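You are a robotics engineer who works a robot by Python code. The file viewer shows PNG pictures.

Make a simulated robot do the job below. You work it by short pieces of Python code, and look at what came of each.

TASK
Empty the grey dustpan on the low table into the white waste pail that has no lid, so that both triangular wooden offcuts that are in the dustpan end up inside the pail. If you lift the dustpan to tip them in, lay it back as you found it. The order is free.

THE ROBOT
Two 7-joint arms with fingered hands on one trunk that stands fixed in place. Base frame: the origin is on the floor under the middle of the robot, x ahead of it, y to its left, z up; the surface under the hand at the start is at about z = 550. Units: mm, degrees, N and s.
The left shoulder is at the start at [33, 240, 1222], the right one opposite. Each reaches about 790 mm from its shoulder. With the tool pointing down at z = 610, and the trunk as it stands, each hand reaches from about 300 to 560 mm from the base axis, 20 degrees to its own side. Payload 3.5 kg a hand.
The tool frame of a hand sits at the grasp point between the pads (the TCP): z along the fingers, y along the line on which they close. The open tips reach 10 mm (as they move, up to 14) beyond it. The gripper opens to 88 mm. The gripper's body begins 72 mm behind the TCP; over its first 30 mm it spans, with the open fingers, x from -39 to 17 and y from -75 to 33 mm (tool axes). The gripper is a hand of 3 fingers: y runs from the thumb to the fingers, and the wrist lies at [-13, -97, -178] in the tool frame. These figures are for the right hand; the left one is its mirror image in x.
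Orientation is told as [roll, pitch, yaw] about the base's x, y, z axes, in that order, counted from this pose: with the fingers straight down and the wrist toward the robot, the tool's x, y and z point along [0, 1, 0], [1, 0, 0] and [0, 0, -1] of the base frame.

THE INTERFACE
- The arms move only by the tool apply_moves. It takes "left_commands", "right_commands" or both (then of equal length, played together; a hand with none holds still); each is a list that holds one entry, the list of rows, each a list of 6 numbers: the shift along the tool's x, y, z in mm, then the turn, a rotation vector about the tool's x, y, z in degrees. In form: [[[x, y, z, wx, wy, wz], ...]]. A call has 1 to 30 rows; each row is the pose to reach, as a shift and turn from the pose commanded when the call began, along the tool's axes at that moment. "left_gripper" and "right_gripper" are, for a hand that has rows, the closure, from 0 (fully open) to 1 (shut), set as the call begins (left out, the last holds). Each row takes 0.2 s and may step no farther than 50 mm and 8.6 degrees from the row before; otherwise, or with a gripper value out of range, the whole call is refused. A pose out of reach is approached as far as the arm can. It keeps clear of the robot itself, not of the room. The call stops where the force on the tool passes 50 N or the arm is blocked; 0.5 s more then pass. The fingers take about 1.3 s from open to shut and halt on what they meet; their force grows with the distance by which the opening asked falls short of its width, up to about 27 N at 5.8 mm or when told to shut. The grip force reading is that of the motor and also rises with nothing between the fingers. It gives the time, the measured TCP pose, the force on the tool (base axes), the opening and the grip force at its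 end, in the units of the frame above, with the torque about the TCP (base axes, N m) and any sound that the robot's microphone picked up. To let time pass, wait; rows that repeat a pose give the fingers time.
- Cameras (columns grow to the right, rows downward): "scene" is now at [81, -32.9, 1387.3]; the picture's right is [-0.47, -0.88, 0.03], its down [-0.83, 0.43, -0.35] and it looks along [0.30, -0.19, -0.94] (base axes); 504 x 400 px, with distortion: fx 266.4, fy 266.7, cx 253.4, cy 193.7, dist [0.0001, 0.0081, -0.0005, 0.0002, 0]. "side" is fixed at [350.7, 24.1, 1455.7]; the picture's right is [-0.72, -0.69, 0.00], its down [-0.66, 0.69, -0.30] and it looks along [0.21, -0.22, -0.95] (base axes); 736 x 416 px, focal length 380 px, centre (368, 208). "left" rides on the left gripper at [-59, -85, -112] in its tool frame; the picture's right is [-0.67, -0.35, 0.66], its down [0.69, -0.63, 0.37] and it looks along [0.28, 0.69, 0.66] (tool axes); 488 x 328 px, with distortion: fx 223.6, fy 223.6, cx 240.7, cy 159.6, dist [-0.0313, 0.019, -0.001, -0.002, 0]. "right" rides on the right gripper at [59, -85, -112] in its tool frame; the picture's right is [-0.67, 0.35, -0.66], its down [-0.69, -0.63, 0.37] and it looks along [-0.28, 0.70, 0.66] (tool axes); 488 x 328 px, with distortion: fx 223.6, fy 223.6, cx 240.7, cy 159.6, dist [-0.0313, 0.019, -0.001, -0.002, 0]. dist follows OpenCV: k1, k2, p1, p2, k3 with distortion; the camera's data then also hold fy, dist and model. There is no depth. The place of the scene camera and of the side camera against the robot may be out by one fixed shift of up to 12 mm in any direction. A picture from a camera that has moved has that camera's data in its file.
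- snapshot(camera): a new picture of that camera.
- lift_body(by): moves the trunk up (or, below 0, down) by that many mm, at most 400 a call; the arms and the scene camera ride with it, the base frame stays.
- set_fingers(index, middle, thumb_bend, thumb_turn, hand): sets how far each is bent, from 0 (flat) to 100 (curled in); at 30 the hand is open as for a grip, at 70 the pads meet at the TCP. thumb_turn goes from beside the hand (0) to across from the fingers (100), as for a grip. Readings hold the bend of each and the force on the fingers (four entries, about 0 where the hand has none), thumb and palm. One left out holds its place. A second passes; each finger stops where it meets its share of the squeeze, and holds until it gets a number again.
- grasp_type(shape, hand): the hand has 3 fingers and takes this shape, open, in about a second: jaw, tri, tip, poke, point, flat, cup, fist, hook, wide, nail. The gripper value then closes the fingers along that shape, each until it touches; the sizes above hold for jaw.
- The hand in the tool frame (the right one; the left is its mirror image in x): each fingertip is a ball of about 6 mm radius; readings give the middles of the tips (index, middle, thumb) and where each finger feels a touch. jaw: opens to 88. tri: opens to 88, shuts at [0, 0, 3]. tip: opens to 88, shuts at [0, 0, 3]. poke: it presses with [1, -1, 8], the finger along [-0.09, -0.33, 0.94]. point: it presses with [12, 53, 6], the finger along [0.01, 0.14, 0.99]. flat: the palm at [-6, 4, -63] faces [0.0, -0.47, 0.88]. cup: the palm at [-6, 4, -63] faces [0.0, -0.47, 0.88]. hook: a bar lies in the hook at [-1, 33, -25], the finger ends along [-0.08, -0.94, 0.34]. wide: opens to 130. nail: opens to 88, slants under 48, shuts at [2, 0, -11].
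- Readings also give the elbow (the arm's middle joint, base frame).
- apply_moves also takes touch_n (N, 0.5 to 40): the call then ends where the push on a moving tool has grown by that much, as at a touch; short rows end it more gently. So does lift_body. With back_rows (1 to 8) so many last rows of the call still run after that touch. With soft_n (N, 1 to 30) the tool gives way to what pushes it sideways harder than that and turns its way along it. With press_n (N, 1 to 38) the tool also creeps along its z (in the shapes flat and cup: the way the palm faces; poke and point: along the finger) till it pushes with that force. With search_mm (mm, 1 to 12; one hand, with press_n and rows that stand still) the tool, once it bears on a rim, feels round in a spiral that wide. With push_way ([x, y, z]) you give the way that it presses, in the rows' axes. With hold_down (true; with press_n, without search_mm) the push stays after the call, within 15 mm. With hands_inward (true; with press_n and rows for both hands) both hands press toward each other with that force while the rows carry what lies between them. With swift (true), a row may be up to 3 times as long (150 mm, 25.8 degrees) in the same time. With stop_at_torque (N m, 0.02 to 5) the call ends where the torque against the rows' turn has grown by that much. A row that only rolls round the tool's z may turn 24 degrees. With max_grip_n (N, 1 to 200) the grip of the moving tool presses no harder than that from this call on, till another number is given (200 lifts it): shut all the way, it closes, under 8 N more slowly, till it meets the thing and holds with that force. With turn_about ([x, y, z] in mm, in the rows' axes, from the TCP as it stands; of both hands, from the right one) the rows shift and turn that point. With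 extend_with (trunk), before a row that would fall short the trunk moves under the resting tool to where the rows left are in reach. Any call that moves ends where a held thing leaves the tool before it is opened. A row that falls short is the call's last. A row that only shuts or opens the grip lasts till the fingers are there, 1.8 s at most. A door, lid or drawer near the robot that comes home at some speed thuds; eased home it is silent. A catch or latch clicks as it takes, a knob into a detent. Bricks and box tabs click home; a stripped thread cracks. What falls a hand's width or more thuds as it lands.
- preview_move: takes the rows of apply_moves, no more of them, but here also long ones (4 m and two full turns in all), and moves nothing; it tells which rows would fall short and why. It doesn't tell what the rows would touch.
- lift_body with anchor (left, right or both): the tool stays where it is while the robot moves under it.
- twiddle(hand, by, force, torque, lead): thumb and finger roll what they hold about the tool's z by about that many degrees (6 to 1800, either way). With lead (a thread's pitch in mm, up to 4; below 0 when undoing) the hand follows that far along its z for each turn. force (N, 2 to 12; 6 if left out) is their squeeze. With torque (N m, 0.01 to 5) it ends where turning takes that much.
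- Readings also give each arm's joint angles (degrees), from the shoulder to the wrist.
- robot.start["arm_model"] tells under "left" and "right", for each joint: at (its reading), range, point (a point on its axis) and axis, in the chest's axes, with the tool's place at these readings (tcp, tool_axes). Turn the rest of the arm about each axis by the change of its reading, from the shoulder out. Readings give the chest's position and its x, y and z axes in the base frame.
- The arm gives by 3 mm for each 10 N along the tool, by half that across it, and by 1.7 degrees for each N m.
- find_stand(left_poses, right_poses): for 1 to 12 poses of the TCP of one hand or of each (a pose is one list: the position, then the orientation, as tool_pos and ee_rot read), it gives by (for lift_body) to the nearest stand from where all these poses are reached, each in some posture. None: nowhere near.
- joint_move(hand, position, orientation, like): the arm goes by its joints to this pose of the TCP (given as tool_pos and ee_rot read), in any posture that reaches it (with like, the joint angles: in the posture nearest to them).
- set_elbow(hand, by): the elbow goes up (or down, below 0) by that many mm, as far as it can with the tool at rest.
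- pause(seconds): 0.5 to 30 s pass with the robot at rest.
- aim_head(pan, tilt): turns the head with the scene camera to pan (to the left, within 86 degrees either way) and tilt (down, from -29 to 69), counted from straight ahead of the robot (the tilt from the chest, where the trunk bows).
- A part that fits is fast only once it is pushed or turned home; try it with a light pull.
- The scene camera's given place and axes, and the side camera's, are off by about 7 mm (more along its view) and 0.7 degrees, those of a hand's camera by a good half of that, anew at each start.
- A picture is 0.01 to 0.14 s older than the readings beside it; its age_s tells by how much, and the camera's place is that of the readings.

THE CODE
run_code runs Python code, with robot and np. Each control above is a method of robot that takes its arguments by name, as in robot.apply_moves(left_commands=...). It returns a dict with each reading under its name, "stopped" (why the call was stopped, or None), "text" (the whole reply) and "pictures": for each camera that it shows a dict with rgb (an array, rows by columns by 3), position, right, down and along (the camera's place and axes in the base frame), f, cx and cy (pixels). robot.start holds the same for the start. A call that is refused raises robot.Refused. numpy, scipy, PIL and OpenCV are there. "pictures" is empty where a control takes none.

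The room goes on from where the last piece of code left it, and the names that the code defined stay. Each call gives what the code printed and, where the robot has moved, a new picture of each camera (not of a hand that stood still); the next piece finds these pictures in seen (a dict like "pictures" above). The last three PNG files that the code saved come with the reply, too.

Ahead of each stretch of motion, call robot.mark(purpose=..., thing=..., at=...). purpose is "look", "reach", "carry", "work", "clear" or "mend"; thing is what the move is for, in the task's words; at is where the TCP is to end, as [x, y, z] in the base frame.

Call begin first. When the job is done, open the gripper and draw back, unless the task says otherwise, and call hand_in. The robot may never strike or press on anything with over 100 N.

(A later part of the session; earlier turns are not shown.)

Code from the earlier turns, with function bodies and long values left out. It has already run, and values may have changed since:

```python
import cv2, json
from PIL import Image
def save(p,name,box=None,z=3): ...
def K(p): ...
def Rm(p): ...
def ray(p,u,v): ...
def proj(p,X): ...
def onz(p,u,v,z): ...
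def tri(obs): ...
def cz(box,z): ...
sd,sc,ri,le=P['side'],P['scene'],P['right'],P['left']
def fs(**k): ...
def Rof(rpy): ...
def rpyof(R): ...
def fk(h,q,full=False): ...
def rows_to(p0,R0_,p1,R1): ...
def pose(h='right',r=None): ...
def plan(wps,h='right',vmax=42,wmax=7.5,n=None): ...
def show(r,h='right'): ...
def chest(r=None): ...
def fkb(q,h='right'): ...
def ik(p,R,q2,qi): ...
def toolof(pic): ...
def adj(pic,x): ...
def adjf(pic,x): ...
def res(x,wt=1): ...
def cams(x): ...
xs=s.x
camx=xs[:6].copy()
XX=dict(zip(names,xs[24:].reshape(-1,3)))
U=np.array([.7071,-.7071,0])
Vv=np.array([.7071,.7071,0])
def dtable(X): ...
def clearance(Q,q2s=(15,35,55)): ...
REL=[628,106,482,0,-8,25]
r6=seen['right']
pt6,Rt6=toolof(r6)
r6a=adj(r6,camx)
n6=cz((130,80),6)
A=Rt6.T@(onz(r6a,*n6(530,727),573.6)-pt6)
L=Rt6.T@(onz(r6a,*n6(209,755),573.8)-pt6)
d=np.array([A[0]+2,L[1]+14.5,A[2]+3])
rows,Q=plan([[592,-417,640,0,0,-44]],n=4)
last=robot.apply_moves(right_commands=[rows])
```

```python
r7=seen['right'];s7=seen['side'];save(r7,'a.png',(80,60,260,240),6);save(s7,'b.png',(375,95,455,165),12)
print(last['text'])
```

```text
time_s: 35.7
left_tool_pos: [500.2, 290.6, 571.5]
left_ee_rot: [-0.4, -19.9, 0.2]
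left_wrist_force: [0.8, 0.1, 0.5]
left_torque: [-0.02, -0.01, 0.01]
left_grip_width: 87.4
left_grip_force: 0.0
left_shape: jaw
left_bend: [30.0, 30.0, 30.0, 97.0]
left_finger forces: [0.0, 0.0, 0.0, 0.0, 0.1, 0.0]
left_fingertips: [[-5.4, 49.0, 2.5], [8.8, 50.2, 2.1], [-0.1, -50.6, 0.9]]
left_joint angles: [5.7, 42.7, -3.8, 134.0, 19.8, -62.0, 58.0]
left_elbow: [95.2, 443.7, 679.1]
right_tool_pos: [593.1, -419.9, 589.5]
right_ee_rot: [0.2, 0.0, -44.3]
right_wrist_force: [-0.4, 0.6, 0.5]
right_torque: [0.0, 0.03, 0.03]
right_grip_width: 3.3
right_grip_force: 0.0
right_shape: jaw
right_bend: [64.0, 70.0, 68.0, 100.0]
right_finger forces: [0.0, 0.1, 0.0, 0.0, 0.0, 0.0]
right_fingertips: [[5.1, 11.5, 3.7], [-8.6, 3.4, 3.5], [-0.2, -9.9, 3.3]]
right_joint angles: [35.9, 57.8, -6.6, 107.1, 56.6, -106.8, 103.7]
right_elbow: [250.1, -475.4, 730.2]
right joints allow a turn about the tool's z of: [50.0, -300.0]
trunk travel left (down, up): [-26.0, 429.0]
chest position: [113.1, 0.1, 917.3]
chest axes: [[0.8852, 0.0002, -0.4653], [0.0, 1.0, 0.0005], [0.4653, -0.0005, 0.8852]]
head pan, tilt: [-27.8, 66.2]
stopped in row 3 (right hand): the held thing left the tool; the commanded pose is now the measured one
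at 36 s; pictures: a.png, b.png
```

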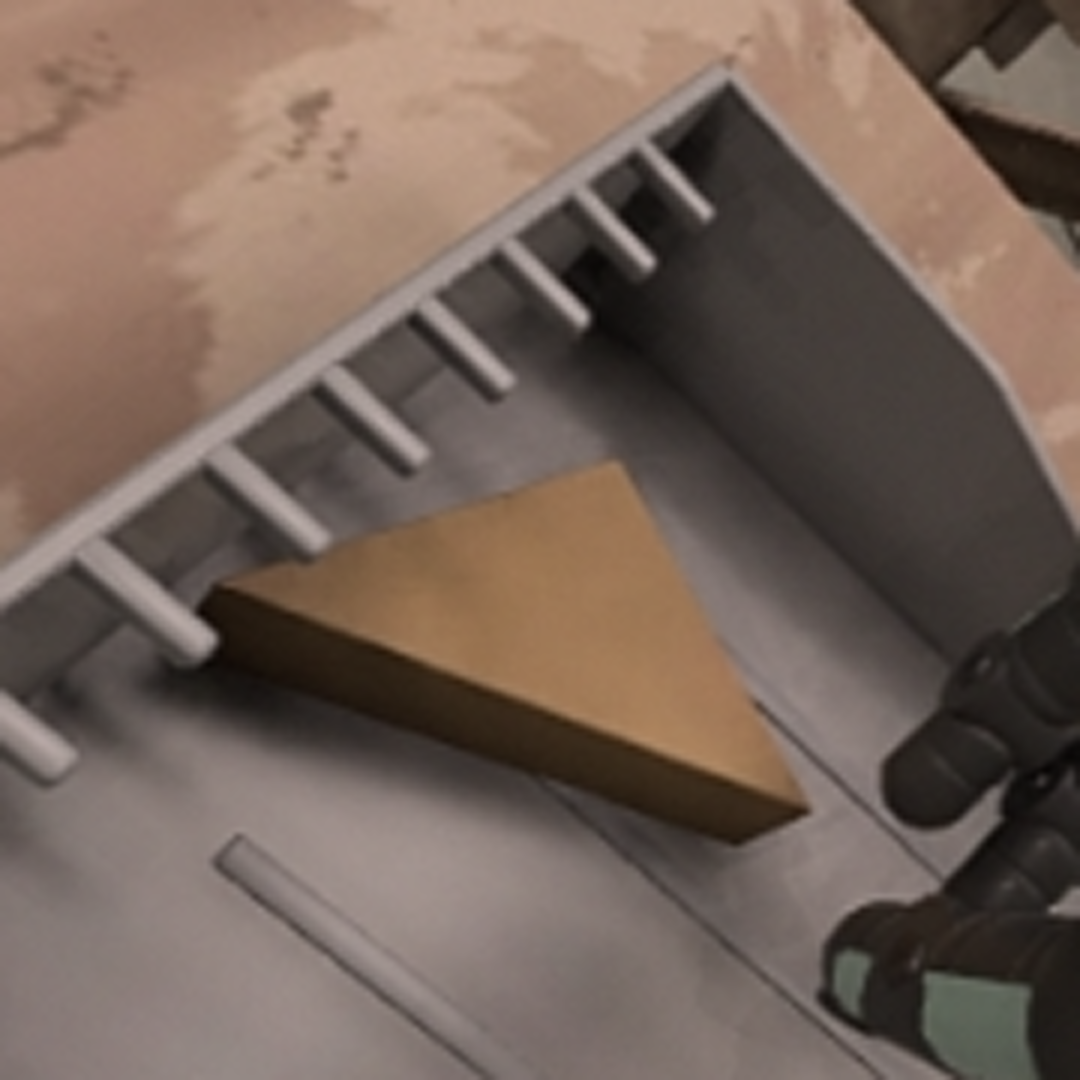

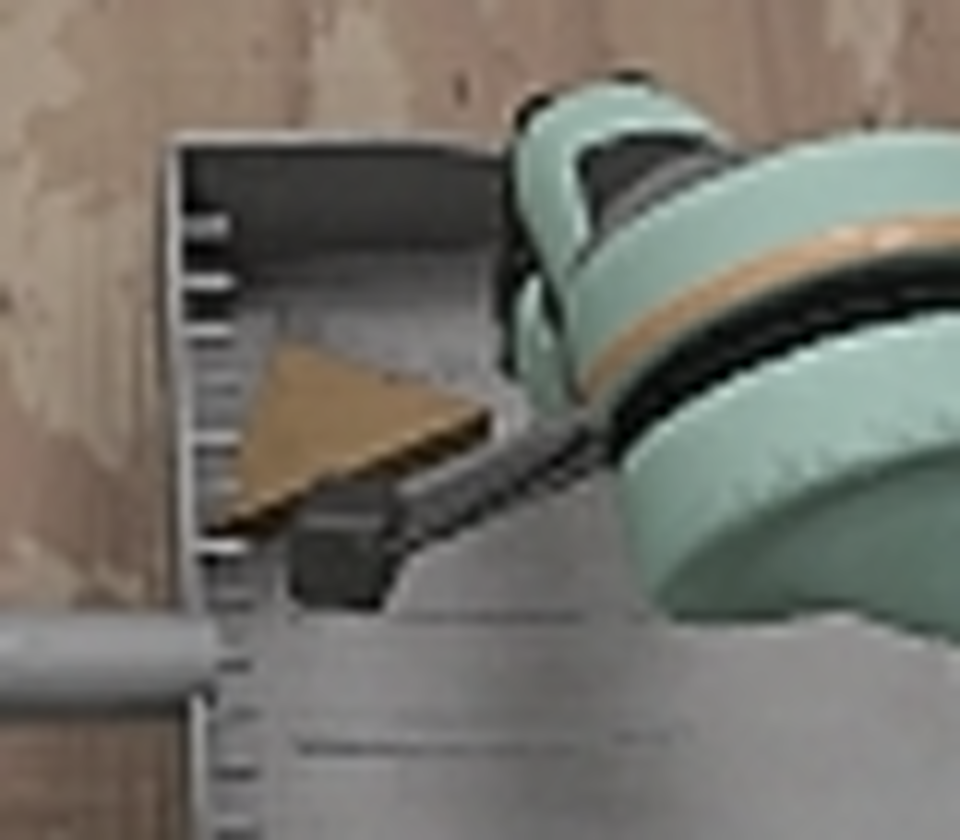

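```python
n7=cz((80,60),6);r7a=adj(r7,camx);pt7,Rt7=toolof(r7);print(pt7,pose()[0])
sda=adjf(sd,xs[6:12]);k7=cz((375,95),12)
def uv(X): return np.array([X@U,X@Vv,X[2]]).round(1)
T={}
for k,q,qs in [('A',(620,460),(283,341)),('L',(219,586),(215,528)),('R',(811,809),(492,410))]:
    T[k]=onz(r7a,*n7(*q),573.8);print(k,T[k].round(1),uv(T[k]),'side',uv(onz(sda,*k7(*qs),573.8)),'tri',tri([(r7a,*n7(*q)),(sda,*k7(*qs))]))
print('Rb',uv(onz(r7a,*n7(740,845),558)))
print('legs',np.linalg.norm(T['A']-T['L']),np.linalg.norm(T['A']-T['R']),np.linalg.norm(T['L']-T['R']),'yaw',np.degrees(np.arctan2(*(T['L']-T['R'])[1::-1]))-90)
print('corner',uv(onz(r7a,*n7(727,66),599)),uv(XX['far back top']))
for q in [(712,212),(652,263),(589,315),(513,379),(427,453),(328,537),(215,640),(75,757)]: print('tooth tip',uv(onz(r7a,*n7(*q),597)))
for q in [(725,85),(400,320),(0,612)]: print('back wall inner',uv(onz(r7a,*n7(*q),599)))
for q in [(735,90),(850,225),(985,375)]: print('side wall inner',uv(onz(r7a,*n7(*q),599)))
for q in [(620,340),(940,655)]: print('side wall foot',uv(onz(r7a,*n7(*q),557)))
print('rib ends',[uv(onz(r7a,*n7(228,848),558))],uv(XX['rib5']))
```

```text
[ 595.24239767 -421.73524756  589.31404898] [ 593.1 -419.9  589.5]
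A [ 651.5 -399.6  573.8] [743.2 178.1 573.8] side [741.  178.6 573.8] tri (array([ 647.7, -394.8,  580.8]), [np.float64(0.5), np.float64(0.5)])
L [ 632.1 -354.9  573.8] [697.9 195.9 573.8] side [696.4 195.2 573.8] tri (array([ 630.2, -353.7,  576.6]), [np.float64(0.7), np.float64(0.7)])
R [ 607.4 -418.2  573.8] [725.2 133.8 573.8] side [723.1 134.5 573.8] tri (array([ 605.5, -413.8,  579.2]), [np.float64(0.6), np.float64(0.6)])
Rb [724.9 133.5 558. ]
legs 48.711883103324865 47.85413776199632 67.90706970726133 yaw -21.27814385193645
corner [778.3 202.8 599. ] [774.2 202.1 599. ]
tooth tip [759.8 191.1 597. ]
tooth tip [746.5 191.1 597. ]
tooth tip [734.4 191.1 597. ]
tooth tip [721.4 191.1 597. ]
tooth tip [708.5 191.1 597. ]
tooth tip [695.8 191.1 597. ]
tooth tip [683.  190.7 597. ]
tooth tip [670.2 190.8 597. ]
back wall inner [775.4 201.1 599. ]
back wall inner [715.5 201.  599. ]
back wall inner [673.9 200.8 599. ]
side wall inner [776.2 200.  599. ]
side wall inner [775.3 179.2 599. ]
side wall inner [775.3 153.9 599. ]
side wall foot [773.4 189.2 557. ]
side wall foot [774.9 122.3 557. ]
rib ends [array([685.6, 178.2, 558. ])] [682.6 178.1 557.9]
at 36 s; pictures: none, as the robot has not moved
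```

```python
def toolray(u,v):
    o,d=ray(r7a,u,v);return Rt7.T@(o-pt7),Rt7.T@d
def tz(u,v,z): o,d=toolray(u,v);return (o+d*(z-o[2])/d[2]).round(1)
def tx(u,v,x): o,d=toolray(u,v);return (o+d*(x-o[0])/d[0]).round(1)
n8=cz((150,130),6)
print('failed grasp apex',tz(*n8(558,323),-3.9),'L',tz(*n8(187,389),-3.9),' touch index (4.9,18.2)')
print('big grasp apex',tz(246,184,-3.5),'L',tz(173.5,186,-3.5))
for nm,q,x in [('tip',(535,305),4.7),('dip',(600,245),6),('mid',(670,205),6.5),('pip',(750,135),7.5),('prox',(900,80),9)]: print(nm,tx(*n8(*q),x))
print('now: tips in picture',((proj(r7a,np.array(last['right_fingertips'])@Rt7.T+pt7)-[80,60]+.5)*6-.5).round())
```

```text
failed grasp apex [ 4.8 15.1 -3.9] L [ 35.8 -22.5  -3.9]  touch index (4.9,18.2)
big grasp apex [ 1.9 17.4 -3.5] L [ 41.6 -21.3  -3.5]
tip [ 4.7 21.7  3.9]
dip [ 6.  26.1 -7. ]
mid [  6.5  26.5 -19. ]
pip [  7.5  31.3 -30.3]
prox [  9.   23.9 -53. ]
now: tips in picture [[923. 782.]
 [977. 907.]
 [885. 955.]]
at 36 s; pictures: none, as the robot has not moved
```

```python
import os
print(sorted(os.listdir('.')))
for k in [(-3.6,24,-3.5),(-3.6,23,-1.5),(-2,22,-3.5)]: print(k,proj(r7a,Rt7@np.array(k)+pt7).round(1))
```

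```text
['.link', '.mark', '.new', '.shown', 'a.png', 'b.png', 'c.png', 'now.json', 'pics', 'printed.txt']
(-3.6, 24, -3.5) [[253.9 182.6]]
(-3.6, 23, -1.5) [[251.6 184.4]]
(-2, 22, -3.5) [[251.6 183.1]]
at 36 s; pictures: none, as the robot has not moved
```

```python
print(sorted(os.listdir('pics')))
```

```text
['000_left.json', '000_left.png', '000_right.json', '000_right.png', '000_scene.json', '000_scene.png', '000_side.json', '000_side.png', '001_left.json', '001_left.png', '001_right.json', '001_right.png', '001_scene.json', '001_scene.png', '001_side.json', '001_side.png', '011_left.json', '011_left.png', '011_right.json', '011_right.png', '011_scene.json', '011_scene.png', '011_side.json', '011_side.png', '048_left.json', '048_left.png', '048_right.json', '048_right.png', '048_scene.json', '048_scene.png', '048_side.json', '048_side.png', '052_left.json', '052_left.png', '052_right.json', '052_right.png', '052_scene.json', '052_scene.png', '052_side.json', '052_side.png', '057_left.json', '057_left.png', '057_right.json', '057_right.png', '057_scene.json', '057_scene.png', '057_side.json', '057_side.png', '059_left.json', '059_left.png', '059_right.json', '059_right.png', '059_scene.json', '059_scene.png', '059_side.json', '059_side.png', '061_left.json', '061_left.png', '061_right.json', '061_right.png', '061_scene.json', '061_scene.png', '061_side.json', '061_side.png', '063_left.json', '063_left.png', '063_right.json', '063_right.png', '063_scene.json', '063_scene.png', '063_side.json', '063_side.png', '065_left.json', '065_left.png', '065_right.json', '065_right.png', '065_scene.json', '065_scene.png', '065_side.json', '065_side.png', '072_left.json', '072_left.png', '072_right.json', '072_right.png', '072_scene.json', '072_scene.png', '072_side.json', '072_side.png',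 '075_left.json', '075_left.png', '075_right.json', '075_right.png', '075_scene.json', '075_scene.png', '075_side.json', '075_side.png', '077_left.json', '077_left.png', '077_right.json', '077_right.png', '077_scene.json', '077_scene.png', '077_side.json', '077_side.png', '079_left.json', '079_left.png', '079_right.json', '079_right.png', '079_scene.json', '079_scene.png', '079_side.json', '079_side.png', '082_left.json', '082_left.png', '082_right.json', '082_right.png', '082_scene.json', '082_scene.png', '082_side.json', '082_side.png', '084_left.json', '084_left.png', '084_right.json', '084_right.png', '084_scene.json', '084_scene.png', '084_side.json', '084_side.png', '087_left.json', '087_left.png', '087_right.json', '087_right.png', '087_scene.json', '087_scene.png', '087_side.json', '087_side.png', '089_left.json', '089_left.png', '089_right.json', '089_right.png', '089_scene.json', '089_scene.png', '089_side.json', '089_side.png', '092_left.json', '092_left.png', '092_right.json', '092_right.png', '092_scene.json', '092_scene.png', '092_side.json', '092_side.png', '095_left.json', '095_left.png', '095_right.json', '095_right.png', '095_scene.json', '095_scene.png', '095_side.json', '095_side.png', '097_left.json', '097_left.png', '097_right.json', '097_right.png', '097_scene.json', '097_scene.png', '097_side.json', '097_side.png']
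at 36 s; pictures: none, as the robot has not moved
```

```python
ims=[np.array(Image.open(f'pics/{n}_right.png').convert('RGB')) for n in ('075','077','079','082')]
cr=[cv2.resize(np.clip((im[150:220,215:285]/255.)**.6*255,0,255).astype(np.uint8),None,fx=8,fy=8,interpolation=cv2.INTER_CUBIC) for im in ims]
Image.fromarray(np.vstack([np.hstack(cr[:2]),np.hstack(cr[2:])])).save('a.png')
```

```text
at 36 s; pictures: a.png
```

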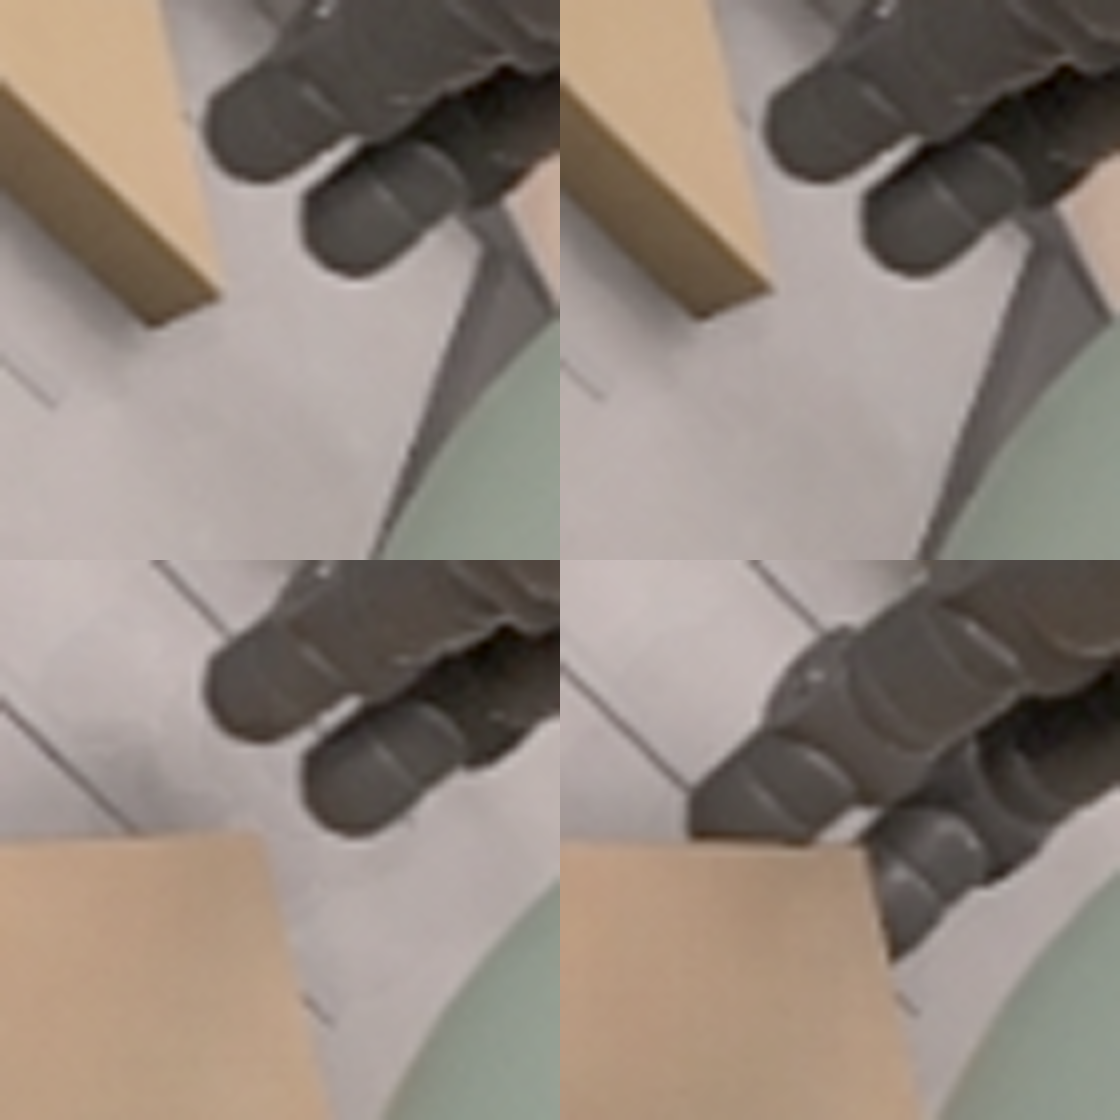

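```python
Gr=[22,0,-26];RG=Rof(Gr);dd=RG[:,1]
def grasp_tcp(A,yf,gap=3.5,z=567.5):
    F=A+gap*dd;F[2]=z;return F-RG@np.array([-2.2,yf,3.4])
off=pose()[0]-pt7   # readings minus picture frame
G=grasp_tcp(T['A'],27.5);print(G,uv(G),off)
PRE=G-26*RG[:,2]
rows,Q=plan([list(PRE)+Gr],wmax=6);print(Q.round(1))
t=robot.preview_move(right_commands=[rows])['text'];print(t)
if t.startswith('every row'):
    robot.mark(purpose='mend',thing='small triangular wooden offcut',at=[float(x) for x in G.round()])
    last=robot.apply_moves(right_commands=[rows],right_gripper=0.5);show(last)
```

```text
[ 630.26717805 -388.40261811  571.47655961] [720.3 171.  571.5] [-2.14239767  1.83524756  0.18595102]
[[ 5.931e+02 -4.199e+02  5.895e+02  2.000e-01  0.000e+00 -4.430e+01]
 [ 5.954e+02 -4.183e+02  5.899e+02  1.700e+00  0.000e+00 -4.300e+01]
 [ 6.004e+02 -4.148e+02  5.909e+02  5.100e+00  0.000e+00 -4.020e+01]
 [ 6.065e+02 -4.106e+02  5.920e+02  9.100e+00  0.000e+00 -3.680e+01]
 [ 6.126e+02 -4.064e+02  5.931e+02  1.310e+01  0.000e+00 -3.350e+01]
 [ 6.187e+02 -4.022e+02  5.942e+02  1.710e+01  0.000e+00 -3.010e+01]
 [ 6.237e+02 -3.987e+02  5.952e+02  2.050e+01  0.000e+00 -2.730e+01]
 [ 6.260e+02 -3.972e+02  5.956e+02  2.200e+01  0.000e+00 -2.600e+01]]
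every row is in reach
right fingertips at the last pose, as now bent (base frame): [[638.0, -397.0, 593.0], [626.0, -406.0, 588.0], [617.0, -393.0, 592.0]]
{'stopped': None, 'time_s': 37.5, 'right_tool_pos': [625.0, -399.1, 595.8], 'right_ee_rot': [21.9, -0.2, -26.1], 'right_wrist_force': [-0.6, 0.5, 0.3], 'right_grip_width': 42.3, 'right_grip_force': 0.0, 'right_finger forces': [0.0, 0.1, 0.0, 0.0, 0.0, 0.1], 'right_fingertips': [[4.7, 27.1, 4.6], [-8.7, 28.5, 4.1], [0.2, -28.4, 3.7]], 'right_elbow': [223.2, -486.9, 736.4], 'right_joint angles': [29.1, 59.4, 1.2, 101.3, 62.6, -67.1, 72.4]}
at 37 s; pictures: scene, right, side
```

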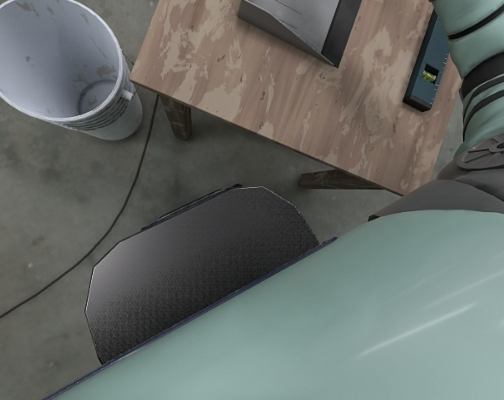

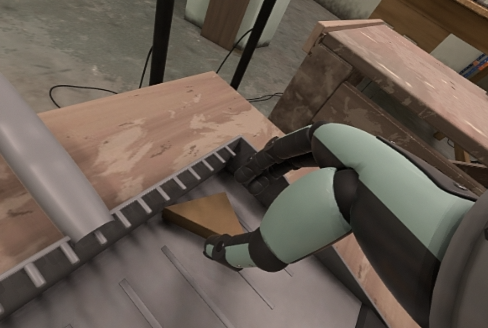

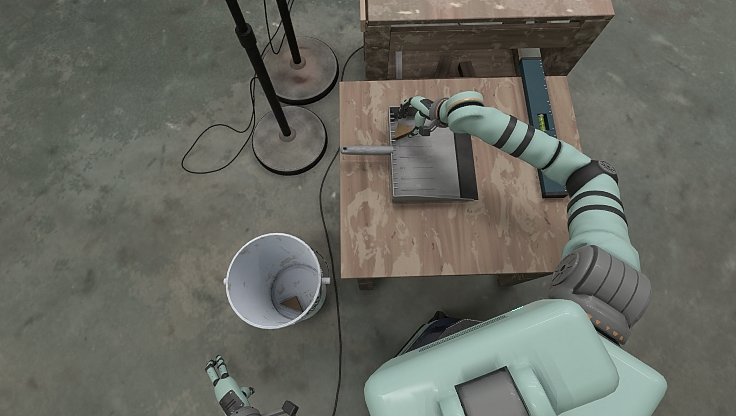

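```python
r8=seen['right'];save(r8,'a.png',(140,120,290,280),7)
r8a=adj(r8,camx);pt8,Rt8=toolof(r8);print(pt8,pose()[0])
for k in T: print(k,((proj(r8a,T[k])[0]-[140,120]+.5)*7-.5).round(),(Rt8.T@(T[k]-pt8)).round(1))
```

```text
[ 628.7506838  -399.07683256  594.50439433] [ 625.  -399.1  595.8]
A [604. 504.] [ 1.  20.6 22.8]
L [172. 617.] [ 30.3 -16.5  34.6]
R [791. 907.] [-32.4 -10.8   9.2]
at 37 s; pictures: a.png
```

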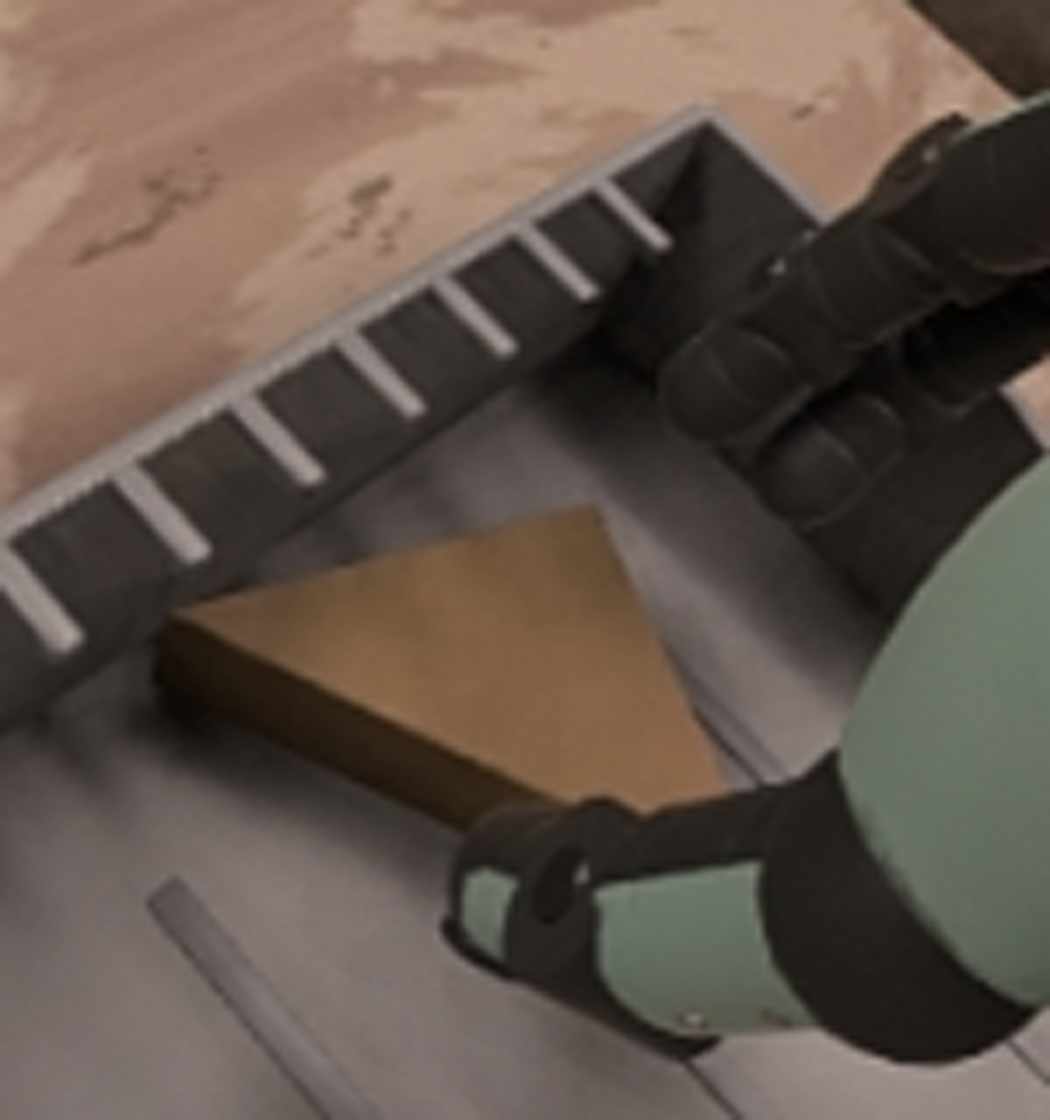

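```python
last=robot.apply_moves(right_commands=[[[0.2,0,8,0,0,0],[0.4,-0.5,18,0,0,0],[0.4,-2,24,0,0,0],[0.4,-3.5,25.5,0,0,0]]],touch_n=3);show(last);print(last.get('right_touch'),last['right_bend'])
r9=robot.snapshot(camera='right')['pictures']['right']
def zoomg(pic,name,box,z):
    q=dict(pic);q['rgb']=np.clip((pic['rgb']/255.)**.65*255,0,255).astype(np.uint8);save(q,name,box,z)
zoomg(r9,'a.png',(150,130,300,280),7)
r9a=adj(r9,camx);pt9,Rt9=toolof(r9)
for k in T: print(k,((proj(r9a,T[k])[0]-[150,130]+.5)*7-.5).round(),(Rt9.T@(T[k]-pt9)).round(1))
print([uv(Rt9@np.array(t)+pt9) for t in last['right_fingertips']])
```

```text
{'stopped': None, 'time_s': 39.0, 'right_tool_pos': [626.5, -389.4, 571.6], 'right_ee_rot': [22.0, -0.3, -25.9], 'right_wrist_force': [0.3, 0.3, 0.3], 'right_grip_width': 42.3, 'right_grip_force': 0.1, 'right_finger forces': [0.1, 0.0, 0.0, 0.1, 0.1, 0.0], 'right_fingertips': [[4.7, 27.1, 4.6], [-8.7, 28.5, 4.1], [0.2, -28.4, 3.7]], 'right_elbow': [220.5, -475.0, 720.2], 'right_joint angles': [29.2, 56.4, -0.8, 100.1, 58.8, -64.5, 71.3]}
None [50.0, 50.0, 51.0, 100.0]
A [698. 343.] [ 0.  26.  -1.1]
L [260. 446.] [ 29.6 -10.9  10.8]
R [922. 766.] [-33.1  -5.7 -14.8]
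[array([742.2, 184.6, 570.3]), array([747.7, 173.2, 565.7]), array([691.3, 162. , 569.2])]
at 39 s; pictures: scene, right, side, a.png
```

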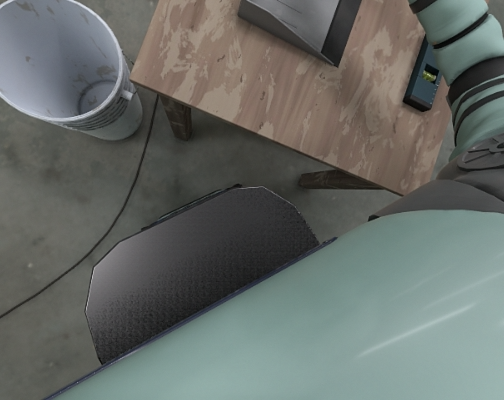

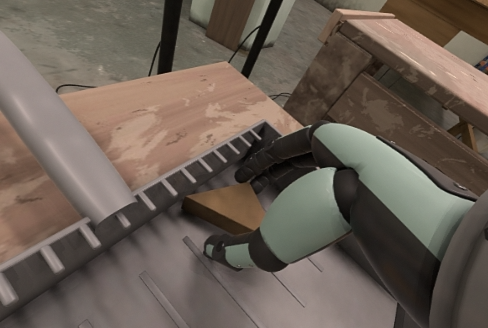

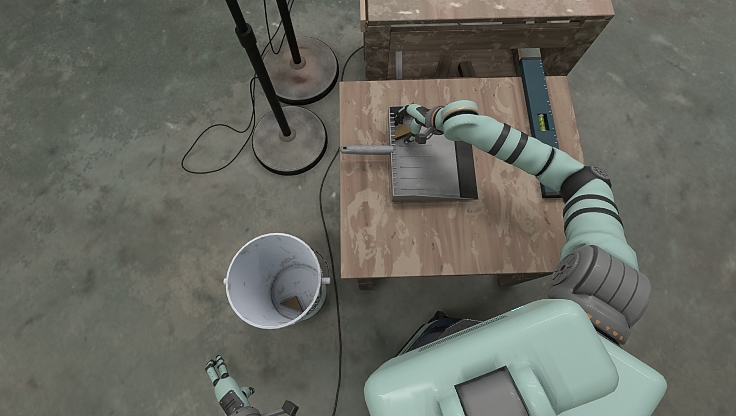

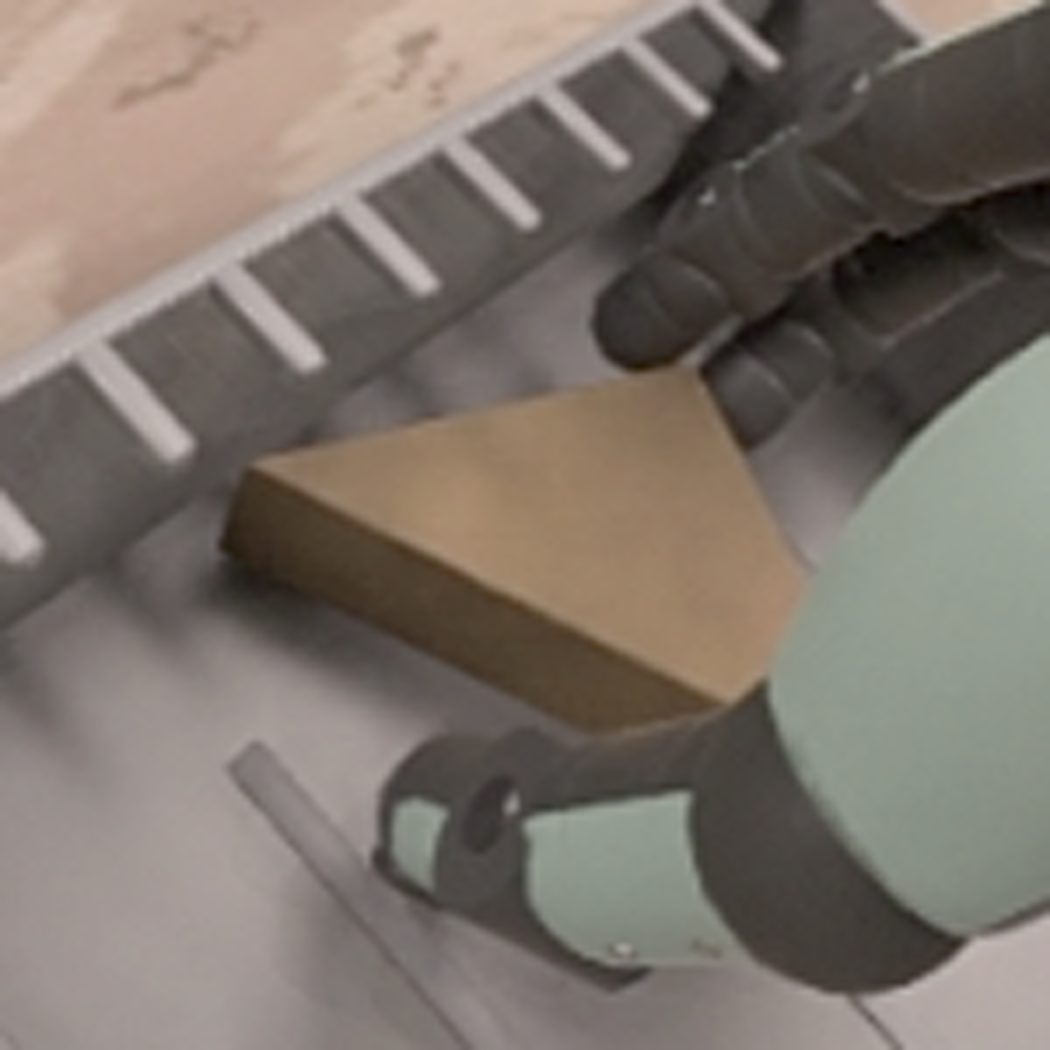

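```python
def cmp(pic,name='b.png',box=(335,95,490,215),z=6):
    A_=[cv2.resize(q['rgb'][box[1]:box[3],box[0]:box[2]],None,fx=z,fy=z,interpolation=cv2.INTER_CUBIC) for q in (sd,pic)]
    g0,g1=[cv2.cvtColor(x,cv2.COLOR_RGB2GRAY) for x in A_]
    Image.fromarray(np.dstack([g0,g1,g1])).save(name)
cmp(seen['side'])
o,d_=ray(r9a,*cz((150,130),7)(697,366));Aw=o+d_*(573.8-o[2])/d_[2];print(uv(Aw),Rt9.T@(Aw-pt9))
```

```text
[740.8 176.3 573.8] [-0.8098389  23.07805402 -1.45726559]
at 39 s; pictures: b.png
```

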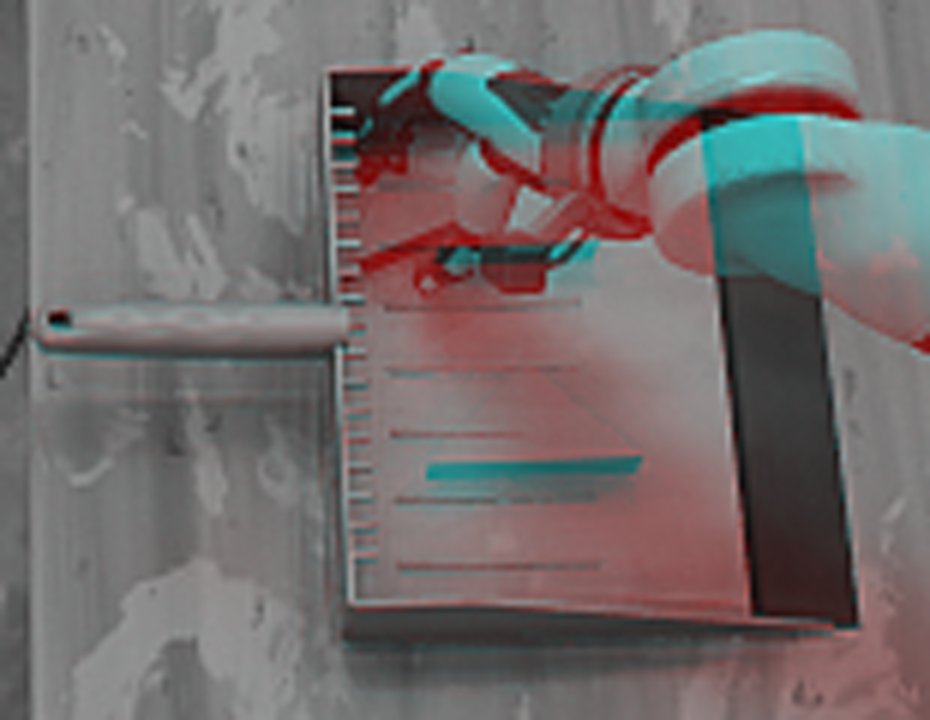

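```python
last=robot.set_fingers(thumb_bend=72,hand='right');show(last);print(last.get('right_touch'),last['right_bend'])
zoomg(robot.snapshot(camera='right')['pictures']['right'],'a.png',(150,130,300,280),7)
```

```text
{'stopped': None, 'time_s': 40.3, 'right_tool_pos': [626.2, -389.1, 572.0], 'right_ee_rot': [22.1, -0.3, -25.9], 'right_wrist_force': [-1.0, 0.0, 0.7], 'right_grip_width': 22.4, 'right_grip_force': 7.7, 'right_finger forces': [2.7, 4.5, 0.0, 0.0, 7.6, 0.0], 'right_fingertips': [[5.7, 31.0, 4.1], [-10.4, 31.9, 4.3], [1.7, -6.0, 3.3]], 'right_elbow': [220.5, -475.0, 720.2], 'right_joint angles': [29.2, 56.4, -0.8, 100.1, 58.7, -64.6, 71.4]}
[[2.8, 28.5, 3.1], [-7.3, 30.2, 5.3], [0.3, -1.3, 2.9]] [47.0, 46.0, 73.0, 100.0]
at 40 s; pictures: scene, right, side, a.png
```

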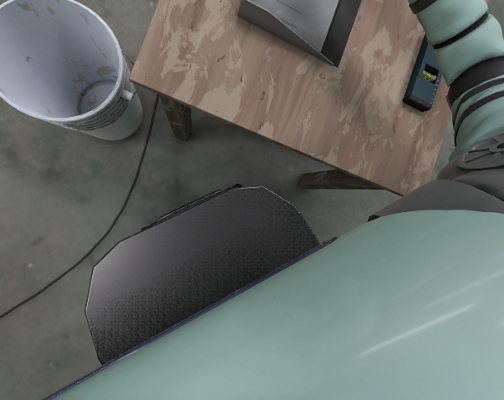

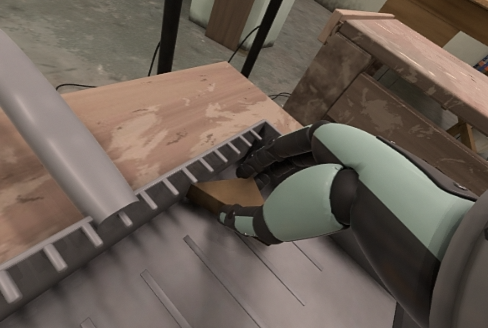

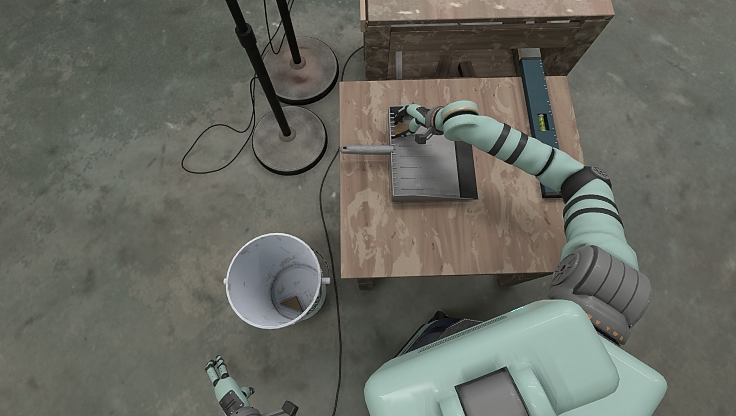

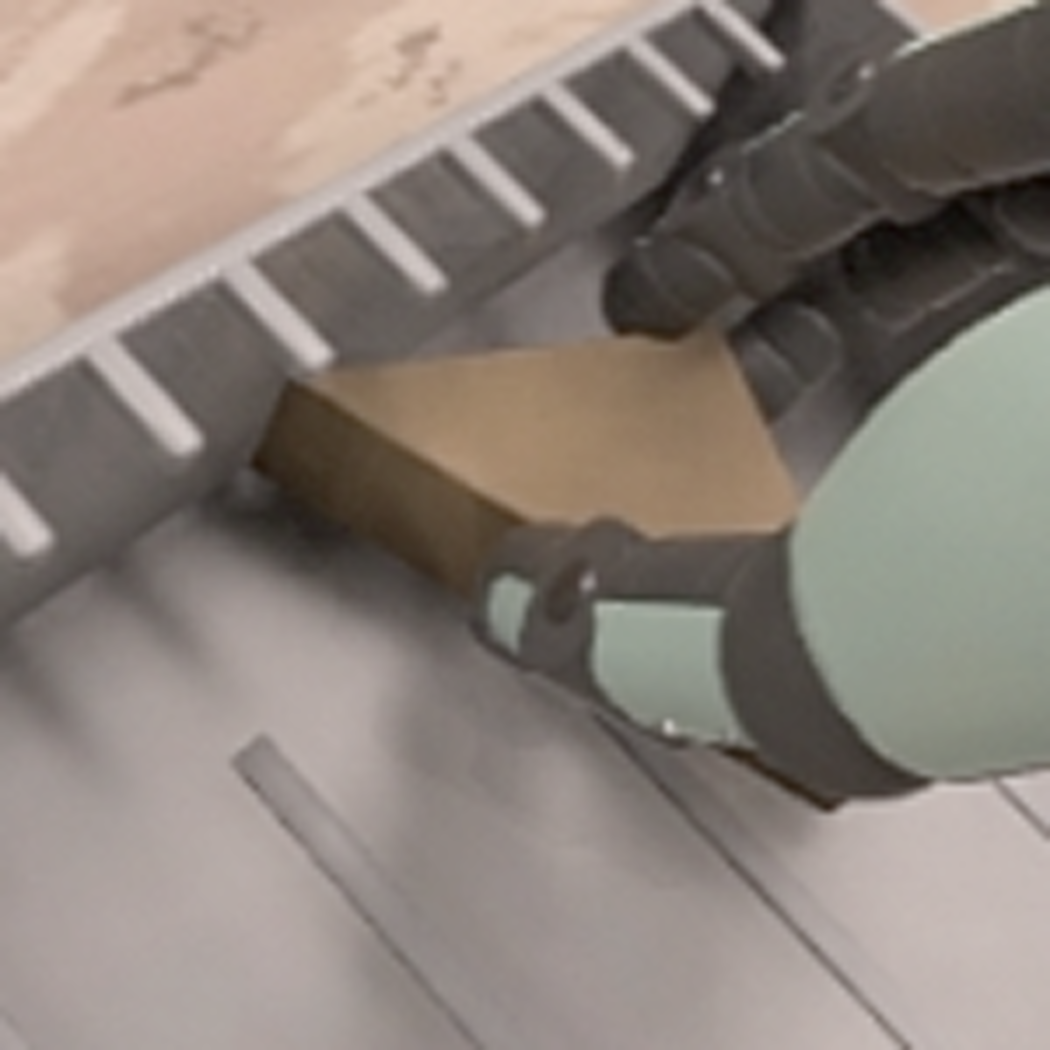

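```python
p,R=pose()
robot.mark(purpose='carry',thing='small triangular wooden offcut',at=REL[:3])
rows,Q=plan([list(p-14*Vv+[0,0,5])+Gr,list(p-26*Vv+[0,0,22])+Gr,list(p-28*Vv+[0,0,72])+[18,0,-26]],n=7);print(Q.round())
last=robot.apply_moves(right_commands=[rows]);show(last);print(last.get('right_touch'),last['right_bend'])
zoomg(robot.snapshot(camera='right')['pictures']['right'],'a.png',(150,130,300,280),7)
```

```text
[[ 626. -389.  572.   22.   -0.  -26.]
 [ 622. -394.  573.   22.   -0.  -26.]
 [ 614. -401.  579.   22.    0.  -26.]
 [ 608. -407.  593.   22.    0.  -26.]
 [ 607. -408.  608.   22.    0.  -26.]
 [ 607. -409.  623.   20.    0.  -26.]
 [ 606. -409.  637.   19.    0.  -26.]
 [ 606. -409.  644.   18.    0.  -26.]]
{'stopped': None, 'time_s': 42.2, 'right_tool_pos': [608.5, -409.5, 642.9], 'right_ee_rot': [18.2, 0.1, -26.1], 'right_wrist_force': [-0.5, 1.4, 0.4], 'right_grip_width': 21.5, 'right_grip_force': 8.0, 'right_finger forces': [3.5, 4.7, 0.1, 0.0, 6.8, 0.1], 'right_fingertips': [[5.7, 31.0, 4.1], [-10.0, 33.0, 4.0], [-0.8, -5.1, 2.0]], 'right_elbow': [215.2, -507.9, 776.8], 'right_joint angles': [26.9, 67.6, 4.6, 108.0, 69.7, -74.5, 78.3]}
[[2.7, 28.8, 3.2], [-8.1, 29.7, 4.0], [-0.9, 0.0, 3.4]] [47.0, 45.0, 75.0, 100.0]
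at 42 s; pictures: scene, right, side, a.png
```

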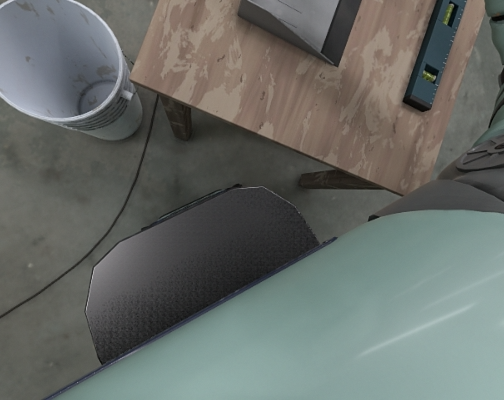

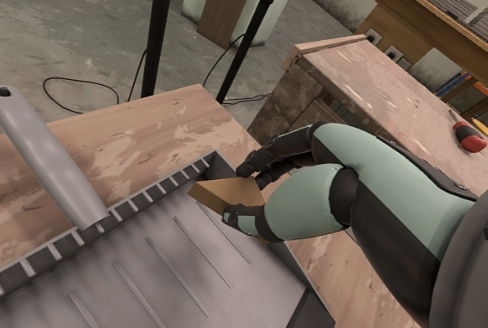

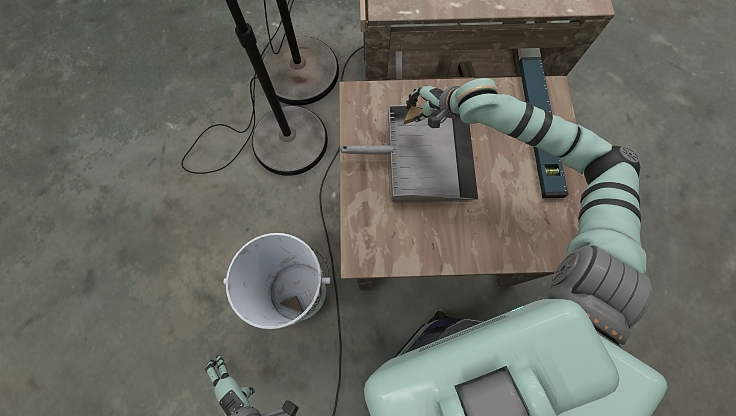

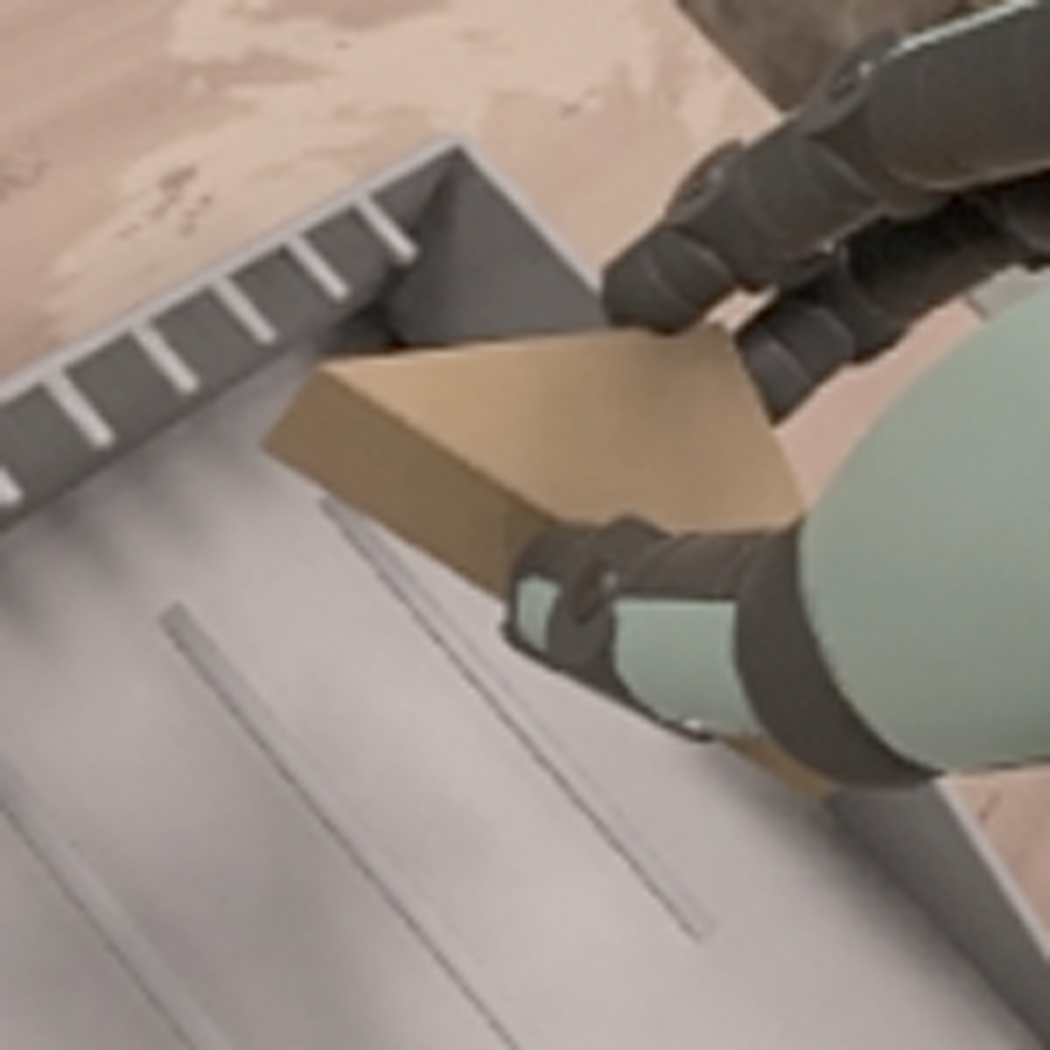

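```python
REL2=[623,104,482,0,-8,25]
rows,Q=plan([[600,-330,672,15,0,-21],[592,-200,675,11,-1,-12],[600,8,620,4,-6,13],REL2]);print(len(rows))
t=robot.preview_move(right_commands=[rows])['text'];print(t)
clearance(np.vstack([Q[::3],Q[-1]]),(15,))
if t.startswith('every row'):
    robot.mark(purpose='carry',thing='small triangular wooden offcut',at=REL2[:3])
    last=robot.apply_moves(right_commands=[rows]);show(last);print(last.get('right_touch'),[l for l in last['text'].split('\n') if 'reach' in l or 'heard' in l])
```

```text
17
every row is in reach
right fingertips at the last pose, as now bent (base frame): [[647.0, 124.0, 481.0], [655.0, 110.0, 481.0], [617.0, 103.0, 478.0]]
15 [(114, 175, 89), (89, 206, 119), (78, 210, 121), (87, 193, 109), (103, 153, 121), (124, 107, 163), (101, 101, 184)] [ 72.  12. -58.  70.  24. -63.  70.]
{'stopped': None, 'time_s': 46.6, 'right_tool_pos': [622.6, 106.3, 479.4], 'right_ee_rot': [-0.2, -8.1, 25.0], 'right_wrist_force': [0.3, 0.3, 0.3], 'right_grip_width': 21.1, 'right_grip_force': 6.8, 'right_finger forces': [3.6, 4.8, 0.0, 0.0, 6.4, 0.0], 'right_fingertips': [[5.7, 31.0, 4.1], [-10.0, 33.0, 4.0], [-0.6, -4.0, 2.2]], 'right_elbow': [397.0, -216.5, 704.7], 'right_joint angles': [76.1, 13.8, -65.6, 70.0, 26.4, -62.0, 76.8]}
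[[2.8, 28.9, 3.2], [-7.7, 29.4, 4.1], [-0.5, 0.4, 2.6]] []
at 47 s; pictures: scene, right, side
```

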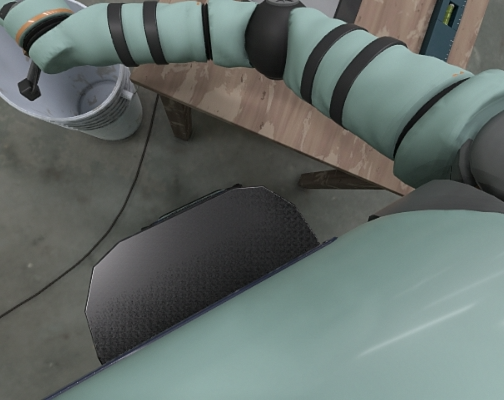

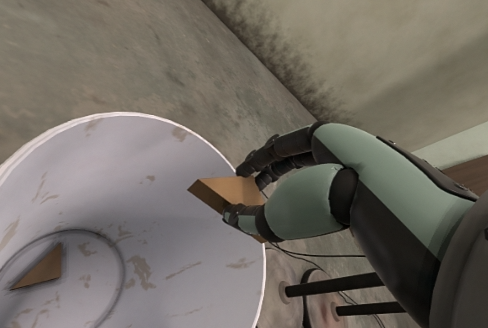

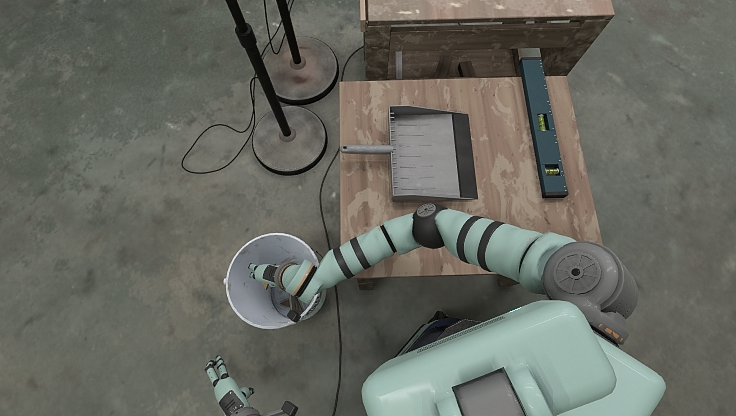

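```python
END=[565,-30,700,0,-8,8]
robot.mark(purpose='clear',thing='small triangular wooden offcut',at=END[:3])
last=robot.apply_moves(right_commands=[[[0,0,0,0,0,0]]],right_gripper=0);show(last);print([l for l in last['text'].split('\n') if 'heard' in l])
rr=robot.snapshot(camera='right')['pictures']['right'];zoomg(rr,'a.png',(0,100,280,328),4)
rows,Q=plan([[605,55,590,0,-8,19],END]);t=robot.preview_move(right_commands=[rows])['text'];print(t)
if t.startswith('every row') and max(last['right_finger forces'])<0.6:
    last=robot.apply_moves(right_commands=[rows]);show(last)
fin=robot.snapshot(camera='side')['pictures']['side'];cmp(fin,'b.png',(210,40,620,340),3);zoomg(fin,'c.png',(215,225,340,340),7)
```

```text
{'stopped': None, 'time_s': 51.8, 'right_tool_pos': [622.6, 106.3, 479.4], 'right_ee_rot': [-0.2, -8.1, 25.0], 'right_wrist_force': [-0.2, 0.5, 0.3], 'right_grip_width': 79.6, 'right_grip_force': 0.1, 'right_finger forces': [0.0, 0.1, 0.0, 0.1, 0.1, 0.0], 'right_fingertips': [[5.6, 49.0, 2.0], [-10.3, 49.7, 3.0], [0.0, -49.6, 1.9]], 'right_elbow': [397.0, -216.5, 704.7], 'right_joint angles': [76.1, 13.8, -65.6, 70.0, 26.4, -62.0, 76.8]}
['heard: thud']
every row is in reach
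right fingertips at the last pose, as now bent (base frame): [[612.0, -19.0, 706.0], [615.0, -33.0, 705.0], [515.0, -37.0, 694.0]]
{'stopped': None, 'time_s': 55.3, 'right_tool_pos': [563.9, -32.0, 701.1], 'right_ee_rot': [-0.2, -7.8, 8.2], 'right_wrist_force': [0.5, 0.9, -0.4], 'right_grip_width': 79.6, 'right_grip_force': 0.0, 'right_finger forces': [0.0, 0.0, 0.0, 0.1, 0.1, 0.0], 'right_fingertips': [[5.6, 49.0, 2.0], [-8.8, 50.0, 3.6], [0.0, -49.6, 1.9]], 'right_elbow': [400.7, -308.4, 724.1], 'right_joint angles': [72.0, 30.7, -40.0, 124.0, 66.1, -133.2, 107.1]}
at 56 s; pictures: scene, right, side, a.png, b.png, c.png
```

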